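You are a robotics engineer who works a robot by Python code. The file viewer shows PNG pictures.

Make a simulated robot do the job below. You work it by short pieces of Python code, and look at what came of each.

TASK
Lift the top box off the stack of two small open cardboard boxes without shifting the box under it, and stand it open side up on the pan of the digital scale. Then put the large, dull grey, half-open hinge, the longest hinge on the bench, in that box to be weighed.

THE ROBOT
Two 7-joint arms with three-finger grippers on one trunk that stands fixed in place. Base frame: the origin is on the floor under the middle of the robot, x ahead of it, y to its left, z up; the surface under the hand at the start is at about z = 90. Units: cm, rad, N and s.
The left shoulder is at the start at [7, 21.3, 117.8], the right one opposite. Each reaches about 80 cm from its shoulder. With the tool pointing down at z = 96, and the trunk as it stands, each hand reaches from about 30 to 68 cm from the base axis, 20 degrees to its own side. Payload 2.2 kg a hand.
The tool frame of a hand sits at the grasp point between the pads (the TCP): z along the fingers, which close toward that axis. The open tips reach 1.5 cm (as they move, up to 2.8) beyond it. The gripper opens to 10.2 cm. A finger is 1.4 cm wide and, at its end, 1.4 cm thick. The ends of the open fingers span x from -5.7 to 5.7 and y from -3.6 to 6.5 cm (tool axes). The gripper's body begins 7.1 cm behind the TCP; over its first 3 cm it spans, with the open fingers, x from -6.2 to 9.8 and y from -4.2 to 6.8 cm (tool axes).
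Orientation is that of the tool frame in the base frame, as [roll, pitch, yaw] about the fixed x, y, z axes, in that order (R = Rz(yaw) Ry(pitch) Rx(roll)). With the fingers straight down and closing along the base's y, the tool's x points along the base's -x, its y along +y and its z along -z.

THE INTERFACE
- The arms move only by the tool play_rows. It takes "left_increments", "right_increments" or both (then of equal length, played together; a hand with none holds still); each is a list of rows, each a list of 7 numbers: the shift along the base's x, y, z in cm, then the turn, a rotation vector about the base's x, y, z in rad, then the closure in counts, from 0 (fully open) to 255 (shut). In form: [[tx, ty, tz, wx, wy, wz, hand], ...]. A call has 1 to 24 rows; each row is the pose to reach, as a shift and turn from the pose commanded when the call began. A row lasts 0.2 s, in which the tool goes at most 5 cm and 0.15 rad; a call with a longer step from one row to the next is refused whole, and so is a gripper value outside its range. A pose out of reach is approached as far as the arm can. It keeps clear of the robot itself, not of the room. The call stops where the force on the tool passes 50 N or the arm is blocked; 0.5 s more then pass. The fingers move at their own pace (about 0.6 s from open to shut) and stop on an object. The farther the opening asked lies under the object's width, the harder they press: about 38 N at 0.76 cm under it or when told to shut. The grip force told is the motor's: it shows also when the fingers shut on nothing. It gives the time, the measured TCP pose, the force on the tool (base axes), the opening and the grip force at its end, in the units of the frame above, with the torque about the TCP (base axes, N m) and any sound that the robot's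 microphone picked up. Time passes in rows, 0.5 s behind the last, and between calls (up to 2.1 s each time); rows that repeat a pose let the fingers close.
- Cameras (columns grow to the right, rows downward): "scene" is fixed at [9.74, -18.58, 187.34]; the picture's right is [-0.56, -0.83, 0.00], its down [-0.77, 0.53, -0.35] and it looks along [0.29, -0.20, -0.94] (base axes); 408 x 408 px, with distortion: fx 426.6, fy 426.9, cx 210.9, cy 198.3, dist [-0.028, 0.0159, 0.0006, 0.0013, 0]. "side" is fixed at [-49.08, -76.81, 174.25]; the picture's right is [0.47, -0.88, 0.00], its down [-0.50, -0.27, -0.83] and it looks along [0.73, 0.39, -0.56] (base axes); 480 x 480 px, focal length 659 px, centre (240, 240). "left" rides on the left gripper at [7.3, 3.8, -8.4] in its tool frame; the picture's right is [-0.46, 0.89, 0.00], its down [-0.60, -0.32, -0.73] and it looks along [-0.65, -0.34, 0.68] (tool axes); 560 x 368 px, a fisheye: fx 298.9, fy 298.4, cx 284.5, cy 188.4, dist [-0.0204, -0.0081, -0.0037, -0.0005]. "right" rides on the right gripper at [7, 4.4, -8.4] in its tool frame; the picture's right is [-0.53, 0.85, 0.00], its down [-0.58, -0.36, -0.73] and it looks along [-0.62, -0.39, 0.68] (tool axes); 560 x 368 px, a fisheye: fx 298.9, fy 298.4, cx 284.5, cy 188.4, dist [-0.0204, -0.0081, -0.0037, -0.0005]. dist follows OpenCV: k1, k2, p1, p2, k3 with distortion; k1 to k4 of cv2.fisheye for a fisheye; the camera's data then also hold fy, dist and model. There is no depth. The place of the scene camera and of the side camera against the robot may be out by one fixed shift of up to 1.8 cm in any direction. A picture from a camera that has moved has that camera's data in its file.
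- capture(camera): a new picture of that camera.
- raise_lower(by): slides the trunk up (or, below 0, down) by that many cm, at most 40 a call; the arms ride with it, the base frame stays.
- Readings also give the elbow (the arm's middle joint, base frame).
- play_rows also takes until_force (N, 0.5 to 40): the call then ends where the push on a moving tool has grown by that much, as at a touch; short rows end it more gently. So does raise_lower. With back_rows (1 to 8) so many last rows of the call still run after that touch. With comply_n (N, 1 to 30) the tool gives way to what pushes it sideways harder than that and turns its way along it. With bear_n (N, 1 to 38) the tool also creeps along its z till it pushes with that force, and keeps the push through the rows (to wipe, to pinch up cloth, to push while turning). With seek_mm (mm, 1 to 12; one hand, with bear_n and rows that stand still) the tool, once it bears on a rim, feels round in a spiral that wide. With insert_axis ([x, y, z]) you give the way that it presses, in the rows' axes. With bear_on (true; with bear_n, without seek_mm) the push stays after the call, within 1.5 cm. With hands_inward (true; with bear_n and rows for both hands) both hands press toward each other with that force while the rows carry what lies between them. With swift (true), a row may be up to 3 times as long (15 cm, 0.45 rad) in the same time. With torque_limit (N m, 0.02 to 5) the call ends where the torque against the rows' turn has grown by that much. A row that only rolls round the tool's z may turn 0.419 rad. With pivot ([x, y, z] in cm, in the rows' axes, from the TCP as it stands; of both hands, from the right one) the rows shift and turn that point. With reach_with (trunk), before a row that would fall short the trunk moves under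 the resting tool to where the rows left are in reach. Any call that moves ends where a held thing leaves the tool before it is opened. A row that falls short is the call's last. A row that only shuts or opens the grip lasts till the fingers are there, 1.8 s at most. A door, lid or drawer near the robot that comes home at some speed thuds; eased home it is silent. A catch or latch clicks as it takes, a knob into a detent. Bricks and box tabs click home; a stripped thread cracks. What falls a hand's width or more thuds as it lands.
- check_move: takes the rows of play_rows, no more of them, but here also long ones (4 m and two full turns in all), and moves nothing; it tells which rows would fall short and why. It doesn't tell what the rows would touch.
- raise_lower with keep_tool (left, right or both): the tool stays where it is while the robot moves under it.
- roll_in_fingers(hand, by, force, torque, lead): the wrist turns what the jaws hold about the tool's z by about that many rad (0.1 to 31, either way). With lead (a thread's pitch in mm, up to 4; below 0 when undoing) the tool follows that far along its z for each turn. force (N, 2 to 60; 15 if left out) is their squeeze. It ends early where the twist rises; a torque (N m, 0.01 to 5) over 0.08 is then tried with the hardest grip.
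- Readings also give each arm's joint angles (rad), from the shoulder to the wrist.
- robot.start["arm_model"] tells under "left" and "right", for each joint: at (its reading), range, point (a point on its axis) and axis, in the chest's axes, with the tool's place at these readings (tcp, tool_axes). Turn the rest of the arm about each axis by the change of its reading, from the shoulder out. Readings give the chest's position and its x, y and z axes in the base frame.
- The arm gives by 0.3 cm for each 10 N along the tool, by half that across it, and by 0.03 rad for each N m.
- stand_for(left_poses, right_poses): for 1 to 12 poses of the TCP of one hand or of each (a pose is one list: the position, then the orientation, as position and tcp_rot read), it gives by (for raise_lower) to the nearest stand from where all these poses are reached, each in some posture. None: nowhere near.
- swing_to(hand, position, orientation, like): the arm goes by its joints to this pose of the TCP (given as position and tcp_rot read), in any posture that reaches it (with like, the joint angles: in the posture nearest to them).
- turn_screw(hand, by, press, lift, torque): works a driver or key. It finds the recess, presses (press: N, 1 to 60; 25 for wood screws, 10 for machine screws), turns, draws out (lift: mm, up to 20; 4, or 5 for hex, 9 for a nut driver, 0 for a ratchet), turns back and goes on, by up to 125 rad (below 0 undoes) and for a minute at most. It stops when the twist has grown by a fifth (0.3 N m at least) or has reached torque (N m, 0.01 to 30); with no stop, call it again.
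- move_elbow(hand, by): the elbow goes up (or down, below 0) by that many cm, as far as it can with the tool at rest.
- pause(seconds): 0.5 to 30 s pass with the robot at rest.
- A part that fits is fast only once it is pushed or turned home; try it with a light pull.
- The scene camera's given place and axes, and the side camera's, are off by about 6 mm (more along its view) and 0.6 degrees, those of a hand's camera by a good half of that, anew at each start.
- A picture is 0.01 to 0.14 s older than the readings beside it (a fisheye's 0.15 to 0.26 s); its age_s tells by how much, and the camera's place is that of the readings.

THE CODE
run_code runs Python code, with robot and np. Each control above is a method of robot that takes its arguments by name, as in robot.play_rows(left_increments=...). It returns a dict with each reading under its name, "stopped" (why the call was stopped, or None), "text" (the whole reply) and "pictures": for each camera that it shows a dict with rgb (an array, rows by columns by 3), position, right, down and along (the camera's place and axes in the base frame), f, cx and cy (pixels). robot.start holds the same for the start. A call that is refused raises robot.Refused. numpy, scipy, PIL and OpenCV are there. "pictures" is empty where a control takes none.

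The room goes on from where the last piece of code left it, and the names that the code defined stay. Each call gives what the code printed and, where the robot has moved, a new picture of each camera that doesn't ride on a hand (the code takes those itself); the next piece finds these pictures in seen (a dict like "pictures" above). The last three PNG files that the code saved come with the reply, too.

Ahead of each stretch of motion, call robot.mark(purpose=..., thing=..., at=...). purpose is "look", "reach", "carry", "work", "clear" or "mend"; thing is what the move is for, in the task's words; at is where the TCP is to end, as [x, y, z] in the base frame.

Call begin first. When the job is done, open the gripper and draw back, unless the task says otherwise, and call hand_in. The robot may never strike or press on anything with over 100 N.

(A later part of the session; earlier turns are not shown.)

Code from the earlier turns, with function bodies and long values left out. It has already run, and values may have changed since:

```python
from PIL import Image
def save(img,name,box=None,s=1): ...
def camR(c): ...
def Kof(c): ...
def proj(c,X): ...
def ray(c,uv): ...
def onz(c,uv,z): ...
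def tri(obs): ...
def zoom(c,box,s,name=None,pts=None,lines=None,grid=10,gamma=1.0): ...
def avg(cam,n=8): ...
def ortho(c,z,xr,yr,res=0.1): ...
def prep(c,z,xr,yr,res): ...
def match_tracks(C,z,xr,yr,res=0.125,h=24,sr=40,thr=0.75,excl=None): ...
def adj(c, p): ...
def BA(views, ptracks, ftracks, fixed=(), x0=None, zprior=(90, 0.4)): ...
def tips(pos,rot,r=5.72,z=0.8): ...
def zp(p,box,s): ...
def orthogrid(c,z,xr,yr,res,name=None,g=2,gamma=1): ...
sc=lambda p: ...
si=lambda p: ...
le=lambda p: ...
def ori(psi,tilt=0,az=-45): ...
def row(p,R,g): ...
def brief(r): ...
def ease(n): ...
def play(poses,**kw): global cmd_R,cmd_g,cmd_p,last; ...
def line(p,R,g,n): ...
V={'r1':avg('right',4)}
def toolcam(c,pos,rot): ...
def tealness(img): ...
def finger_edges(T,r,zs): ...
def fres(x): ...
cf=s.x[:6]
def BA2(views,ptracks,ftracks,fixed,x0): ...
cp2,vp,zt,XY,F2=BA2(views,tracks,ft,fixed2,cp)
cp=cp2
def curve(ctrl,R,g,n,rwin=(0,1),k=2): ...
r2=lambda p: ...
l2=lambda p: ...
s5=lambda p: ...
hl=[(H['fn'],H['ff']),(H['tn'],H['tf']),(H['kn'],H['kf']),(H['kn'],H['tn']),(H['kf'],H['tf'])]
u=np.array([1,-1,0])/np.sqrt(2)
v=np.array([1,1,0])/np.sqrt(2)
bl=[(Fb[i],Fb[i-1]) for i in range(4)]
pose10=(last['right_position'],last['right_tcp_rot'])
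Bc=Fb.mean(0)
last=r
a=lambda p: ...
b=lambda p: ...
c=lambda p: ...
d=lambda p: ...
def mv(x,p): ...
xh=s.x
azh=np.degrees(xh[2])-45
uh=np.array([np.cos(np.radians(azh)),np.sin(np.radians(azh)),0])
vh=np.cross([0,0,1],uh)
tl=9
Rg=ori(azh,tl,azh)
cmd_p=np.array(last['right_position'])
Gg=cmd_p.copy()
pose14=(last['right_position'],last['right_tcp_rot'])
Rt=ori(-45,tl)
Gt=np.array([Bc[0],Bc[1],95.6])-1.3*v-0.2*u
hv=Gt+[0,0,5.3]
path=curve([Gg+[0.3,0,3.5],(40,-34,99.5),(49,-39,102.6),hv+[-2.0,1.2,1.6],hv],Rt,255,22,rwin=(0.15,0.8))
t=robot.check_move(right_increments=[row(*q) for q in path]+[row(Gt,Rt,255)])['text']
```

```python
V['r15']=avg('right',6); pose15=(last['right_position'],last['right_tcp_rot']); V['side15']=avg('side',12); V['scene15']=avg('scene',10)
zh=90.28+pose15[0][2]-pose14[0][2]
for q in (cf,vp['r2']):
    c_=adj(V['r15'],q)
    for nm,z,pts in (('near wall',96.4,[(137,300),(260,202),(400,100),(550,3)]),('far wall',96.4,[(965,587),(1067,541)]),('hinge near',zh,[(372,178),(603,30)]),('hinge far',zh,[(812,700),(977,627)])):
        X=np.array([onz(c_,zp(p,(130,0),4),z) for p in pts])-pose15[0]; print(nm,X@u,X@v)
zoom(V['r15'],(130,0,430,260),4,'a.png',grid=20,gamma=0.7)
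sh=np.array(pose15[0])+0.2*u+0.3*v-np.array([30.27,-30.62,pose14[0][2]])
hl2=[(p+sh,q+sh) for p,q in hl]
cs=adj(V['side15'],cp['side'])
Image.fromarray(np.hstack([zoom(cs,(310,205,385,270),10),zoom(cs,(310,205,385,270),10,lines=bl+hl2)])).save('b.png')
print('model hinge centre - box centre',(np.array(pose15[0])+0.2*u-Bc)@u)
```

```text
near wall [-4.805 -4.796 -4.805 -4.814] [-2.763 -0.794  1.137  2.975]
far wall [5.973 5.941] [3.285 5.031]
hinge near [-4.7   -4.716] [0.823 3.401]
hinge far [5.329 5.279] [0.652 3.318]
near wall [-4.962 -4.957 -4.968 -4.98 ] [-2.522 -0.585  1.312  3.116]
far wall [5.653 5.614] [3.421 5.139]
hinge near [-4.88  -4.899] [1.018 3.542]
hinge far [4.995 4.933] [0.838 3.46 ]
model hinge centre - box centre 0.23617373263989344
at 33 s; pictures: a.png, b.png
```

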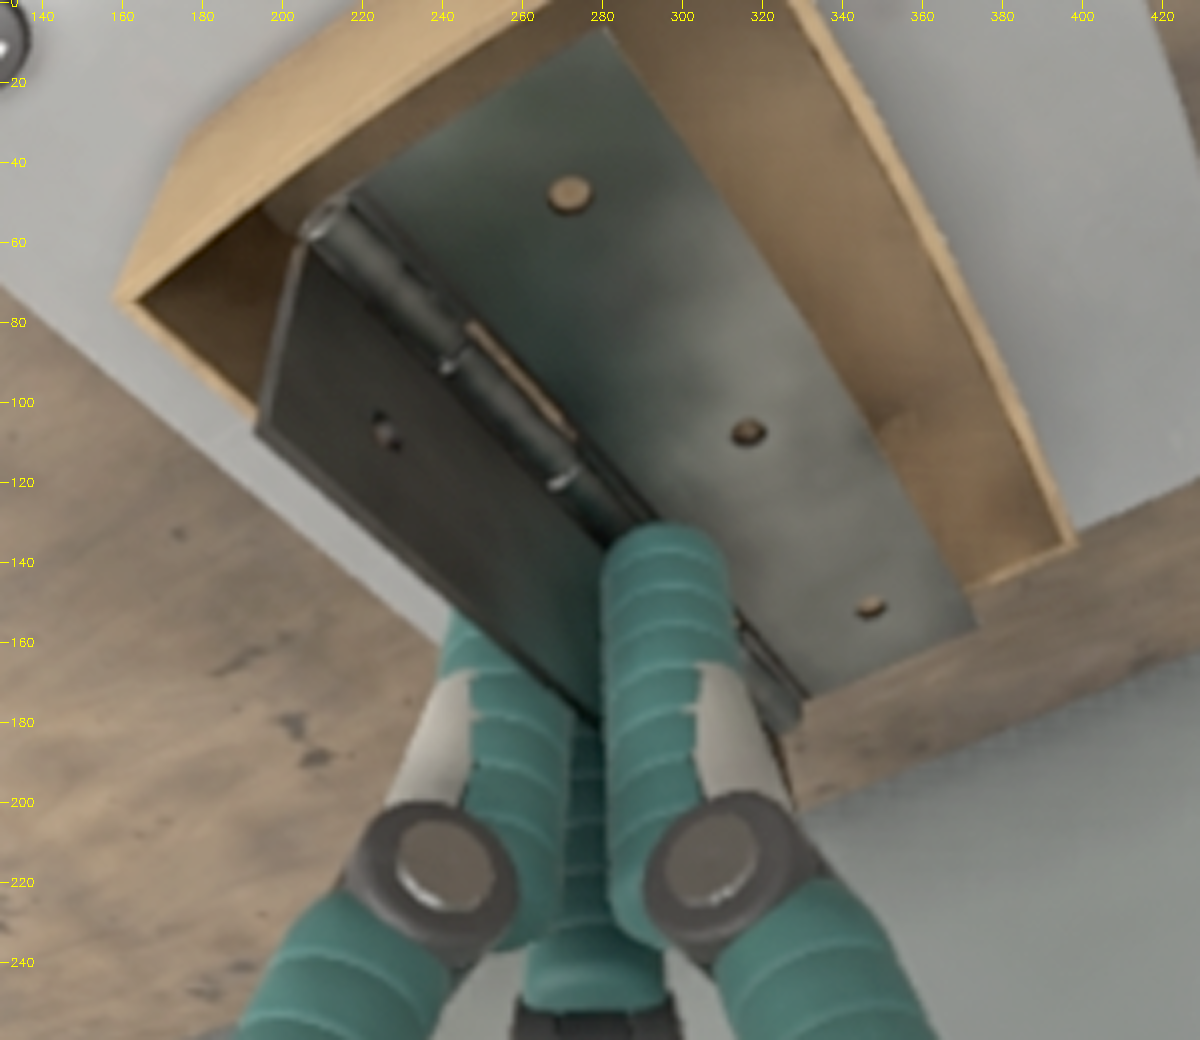

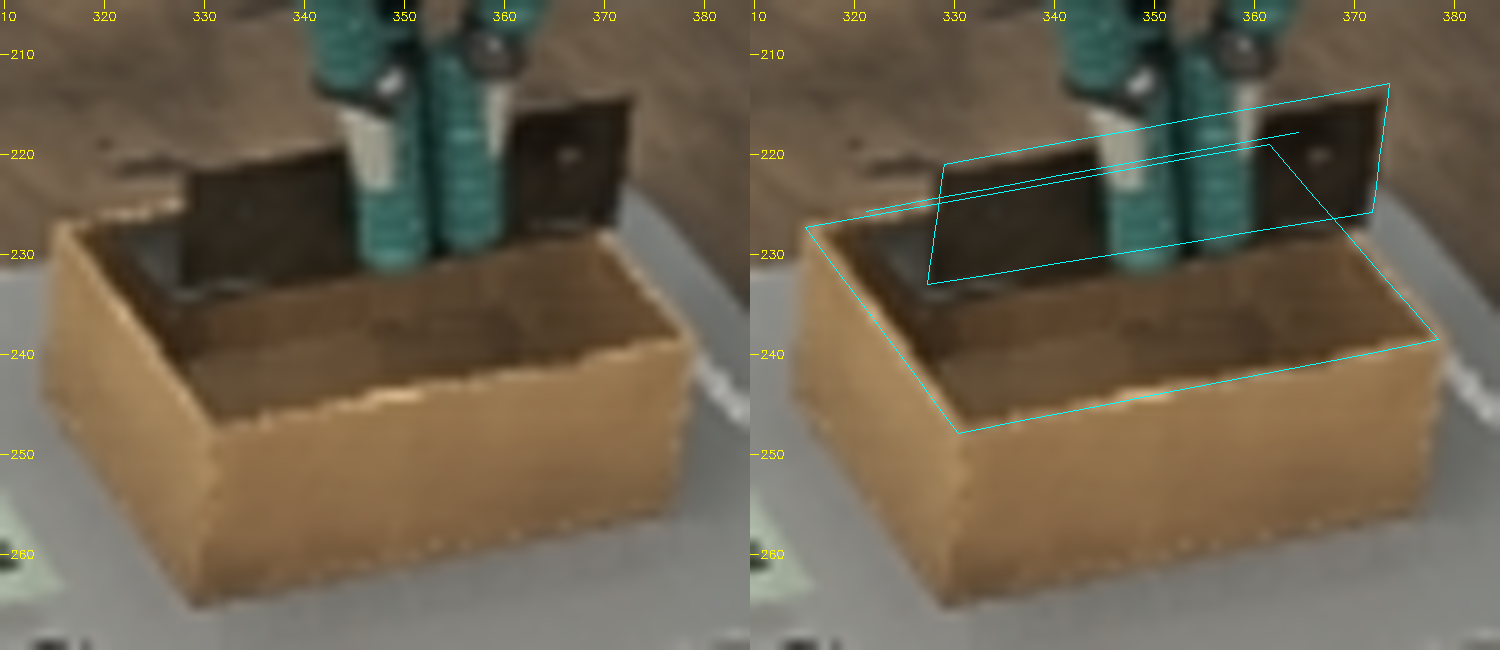

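```python
p0=cmd_p.copy()
ds=[0.25,0.55,0.8,1.05,1.3,1.65,2.1,2.6,3.1,3.6,4.05,4.4,4.66,4.85,5.0,5.13,5.26,5.39,5.52,5.65,5.78,5.9]
path=[(p0+0.11*u*min(1,(i+1)/2)-[0,0,d],Rt,255) for i,d in enumerate(ds)]
r=play(path,until_force=2.5)
V['r16']=avg('right',3)
zoom(V['r16'],(100,0,460,300),3,'a.png',grid=20,gamma=0.7)
zoom(avg('side',6),(280,200,410,290),8,'b.png')
```

```text
t 37.3 stopped stopped in row 19 (right hand): the force on the tool changed by as much as was asked; the commanded pose now lies on the row's line, as far along as the tool got | {'position': [60.34, -45.77, 95.86], 'tcp_rot': [3.141, 0.162, 2.354], 'contact_force': [1.0, 0.3, 0.1], 'torque': [0.05, 0.03, 0.0], 'opening': 0.25, 'gripper_force': 37.1, 'joint angles': [-1.133, 2.473, 0.717, 0.761, 2.114, -1.339, 0.712], 'elbow': [30.53, -38.46, 118.54]} chest [-0.06, 0.05, 109.63]
at 37 s; pictures: scene, side, a.png, b.png
```

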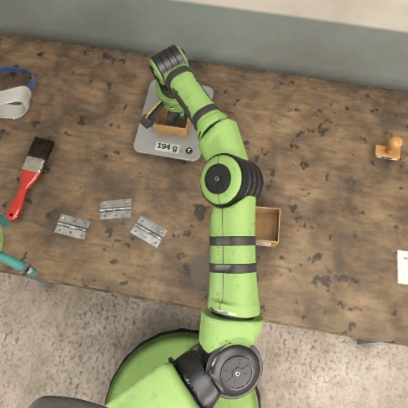

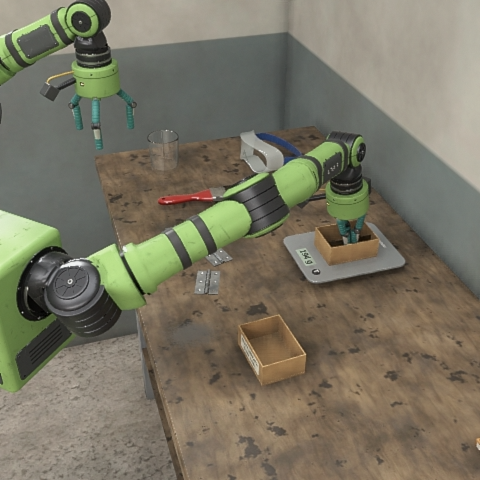

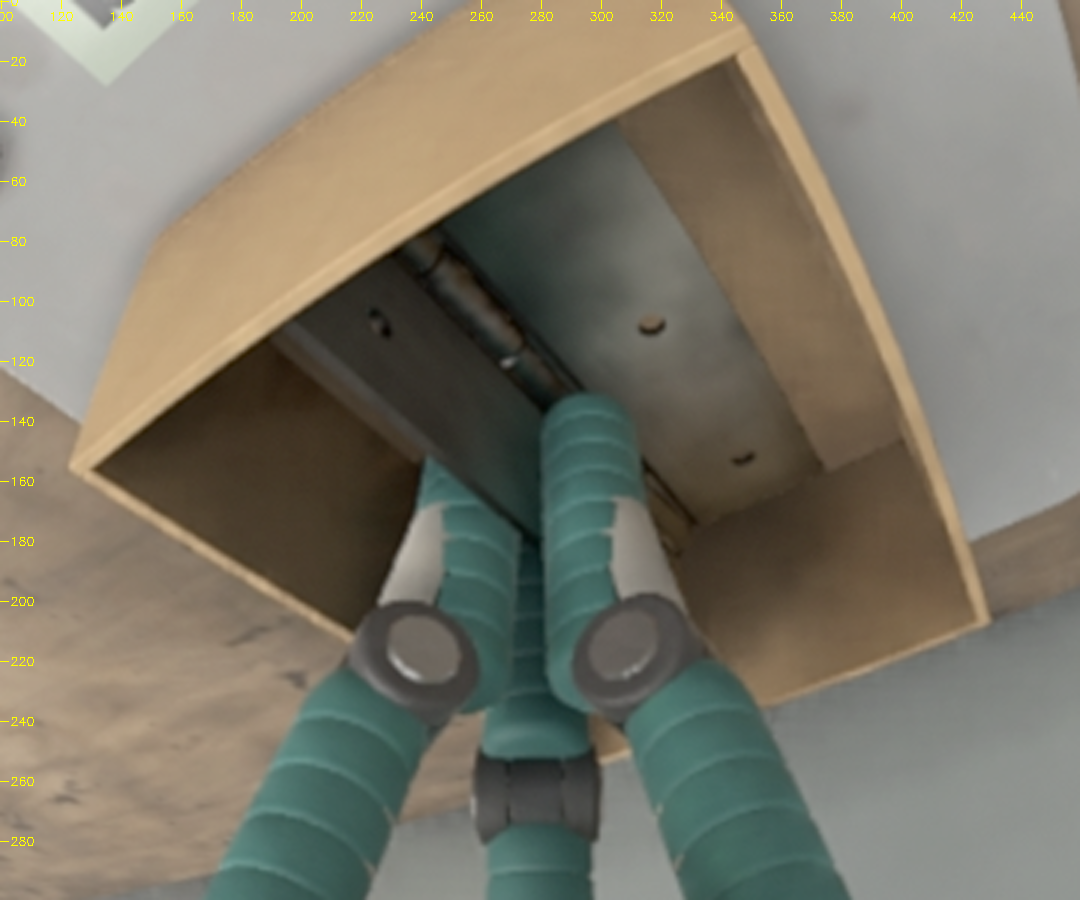

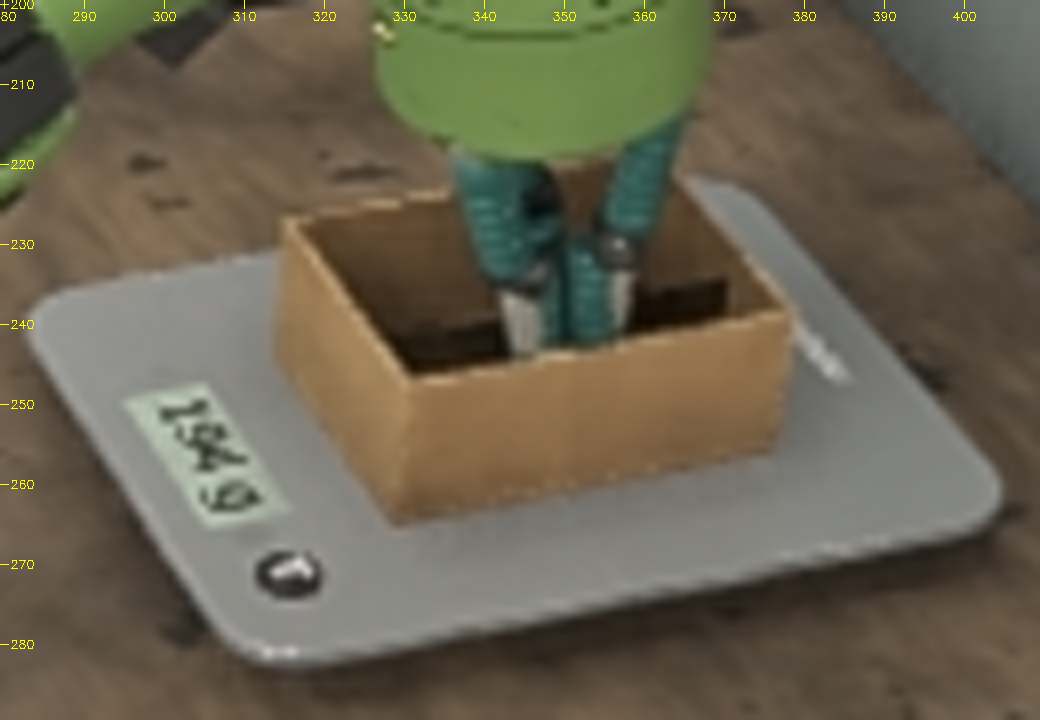

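```python
cmd_R=Rt; p0=cmd_p.copy(); end=np.array([49,-41,110.])
path=[(p0,Rt,185)]+curve([p0+[0,0,4]-0.4*u,p0+[0,0,9]-1.6*u,end],Rt,185,12)
t=robot.check_move(right_increments=[row(*q) for q in path])['text']; print(t)
if 'every row' in t:
    robot.mark(purpose='clear',thing='hinge in the box on the scale',at=[float(x) for x in end])
    r=play(path)
    zoom(avg('right',3),(130,0,530,260),3,'a.png',grid=20,gamma=0.7)
    zoom(avg('side',6),(160,195,420,395),5,'b.png',grid=20)
    zoom(avg('scene',6),(40,60,300,290),4,'c.png',grid=20)
```

```text
every row is in reach
t 40.7 stopped None | {'position': [49.12, -41.15, 110.04], 'tcp_rot': [3.141, 0.162, 2.354], 'contact_force': [0.2, 0.5, 0.4], 'torque': [-0.02, -0.04, -0.01], 'opening': 2.58, 'gripper_force': 0.0, 'joint angles': [-0.52, 2.276, 0.644, 1.389, 2.023, -1.588, 1.03], 'elbow': [19.41, -43.21, 126.4]} chest [-0.05, 0.05, 109.64]
at 41 s; pictures: scene, side, a.png, b.png, c.png
```

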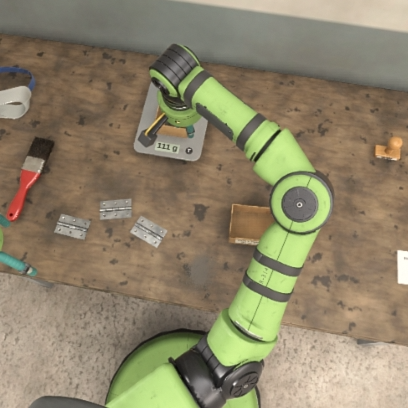

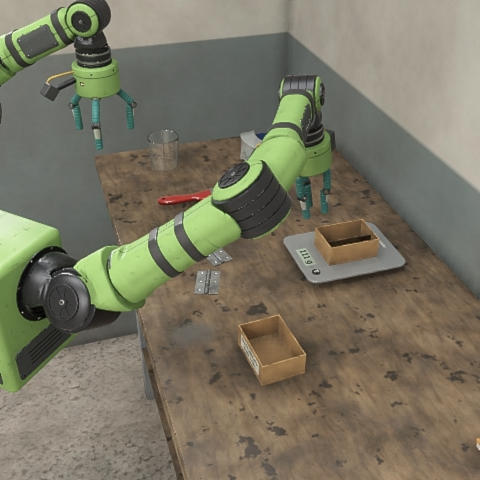

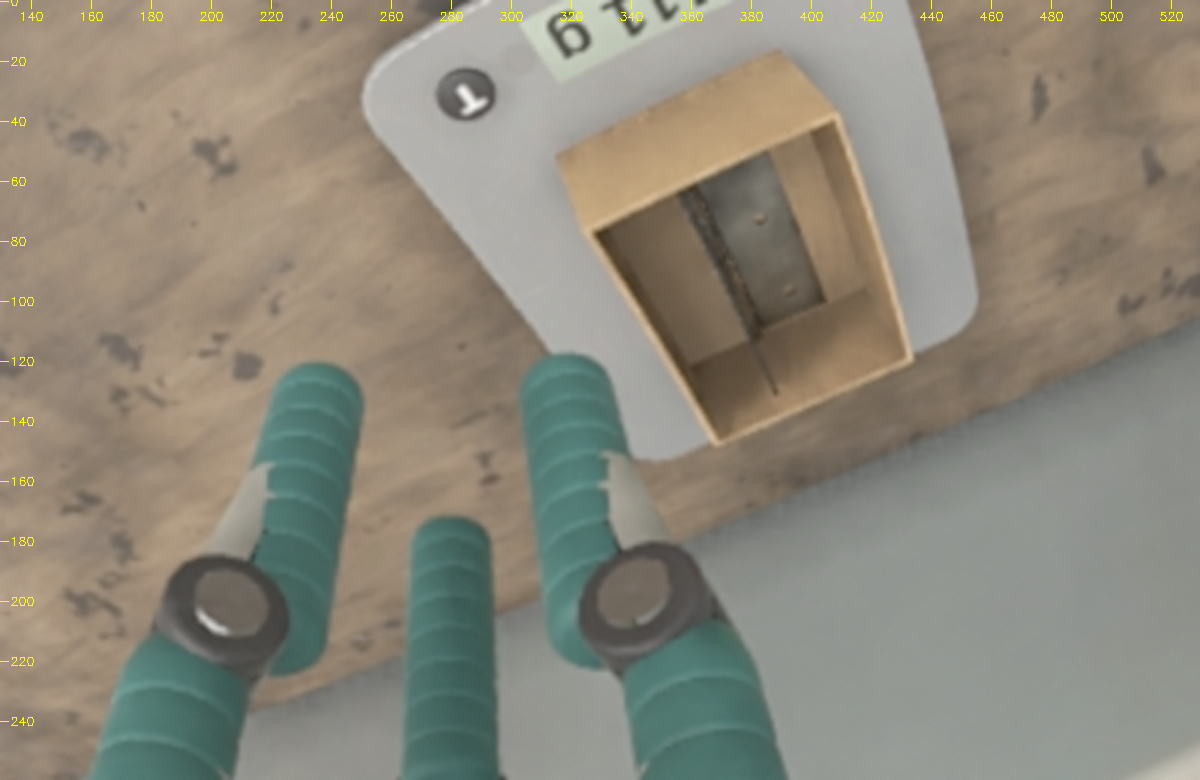

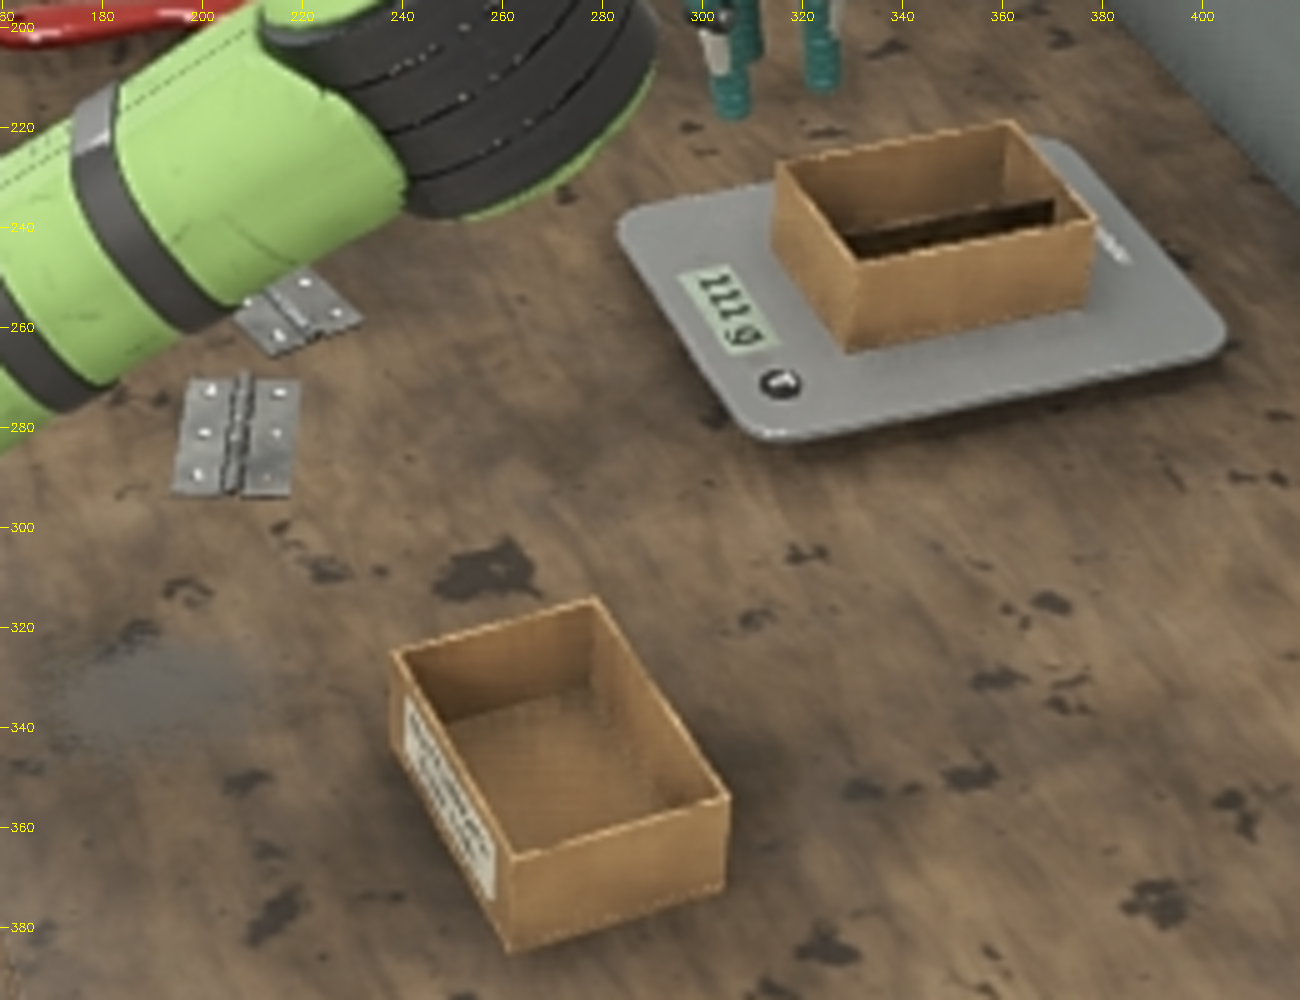

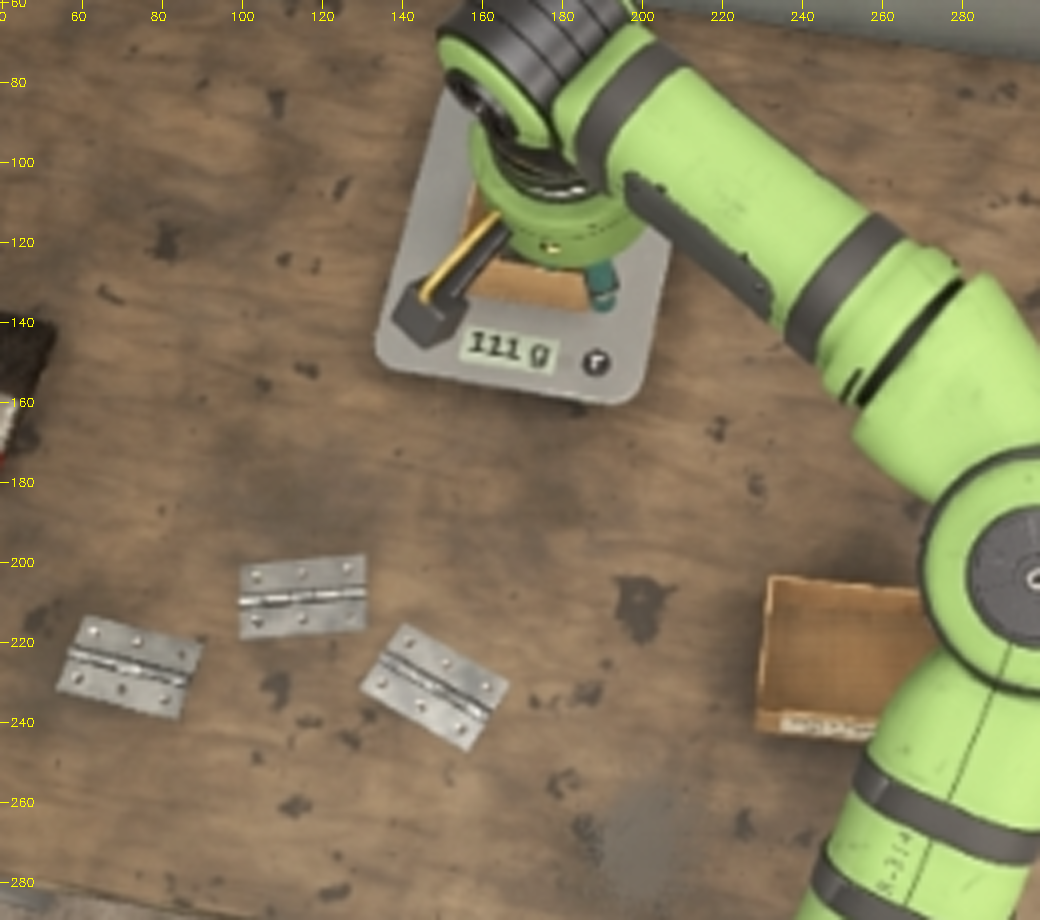

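Request:
hand_in()

```text
Handed in.
```

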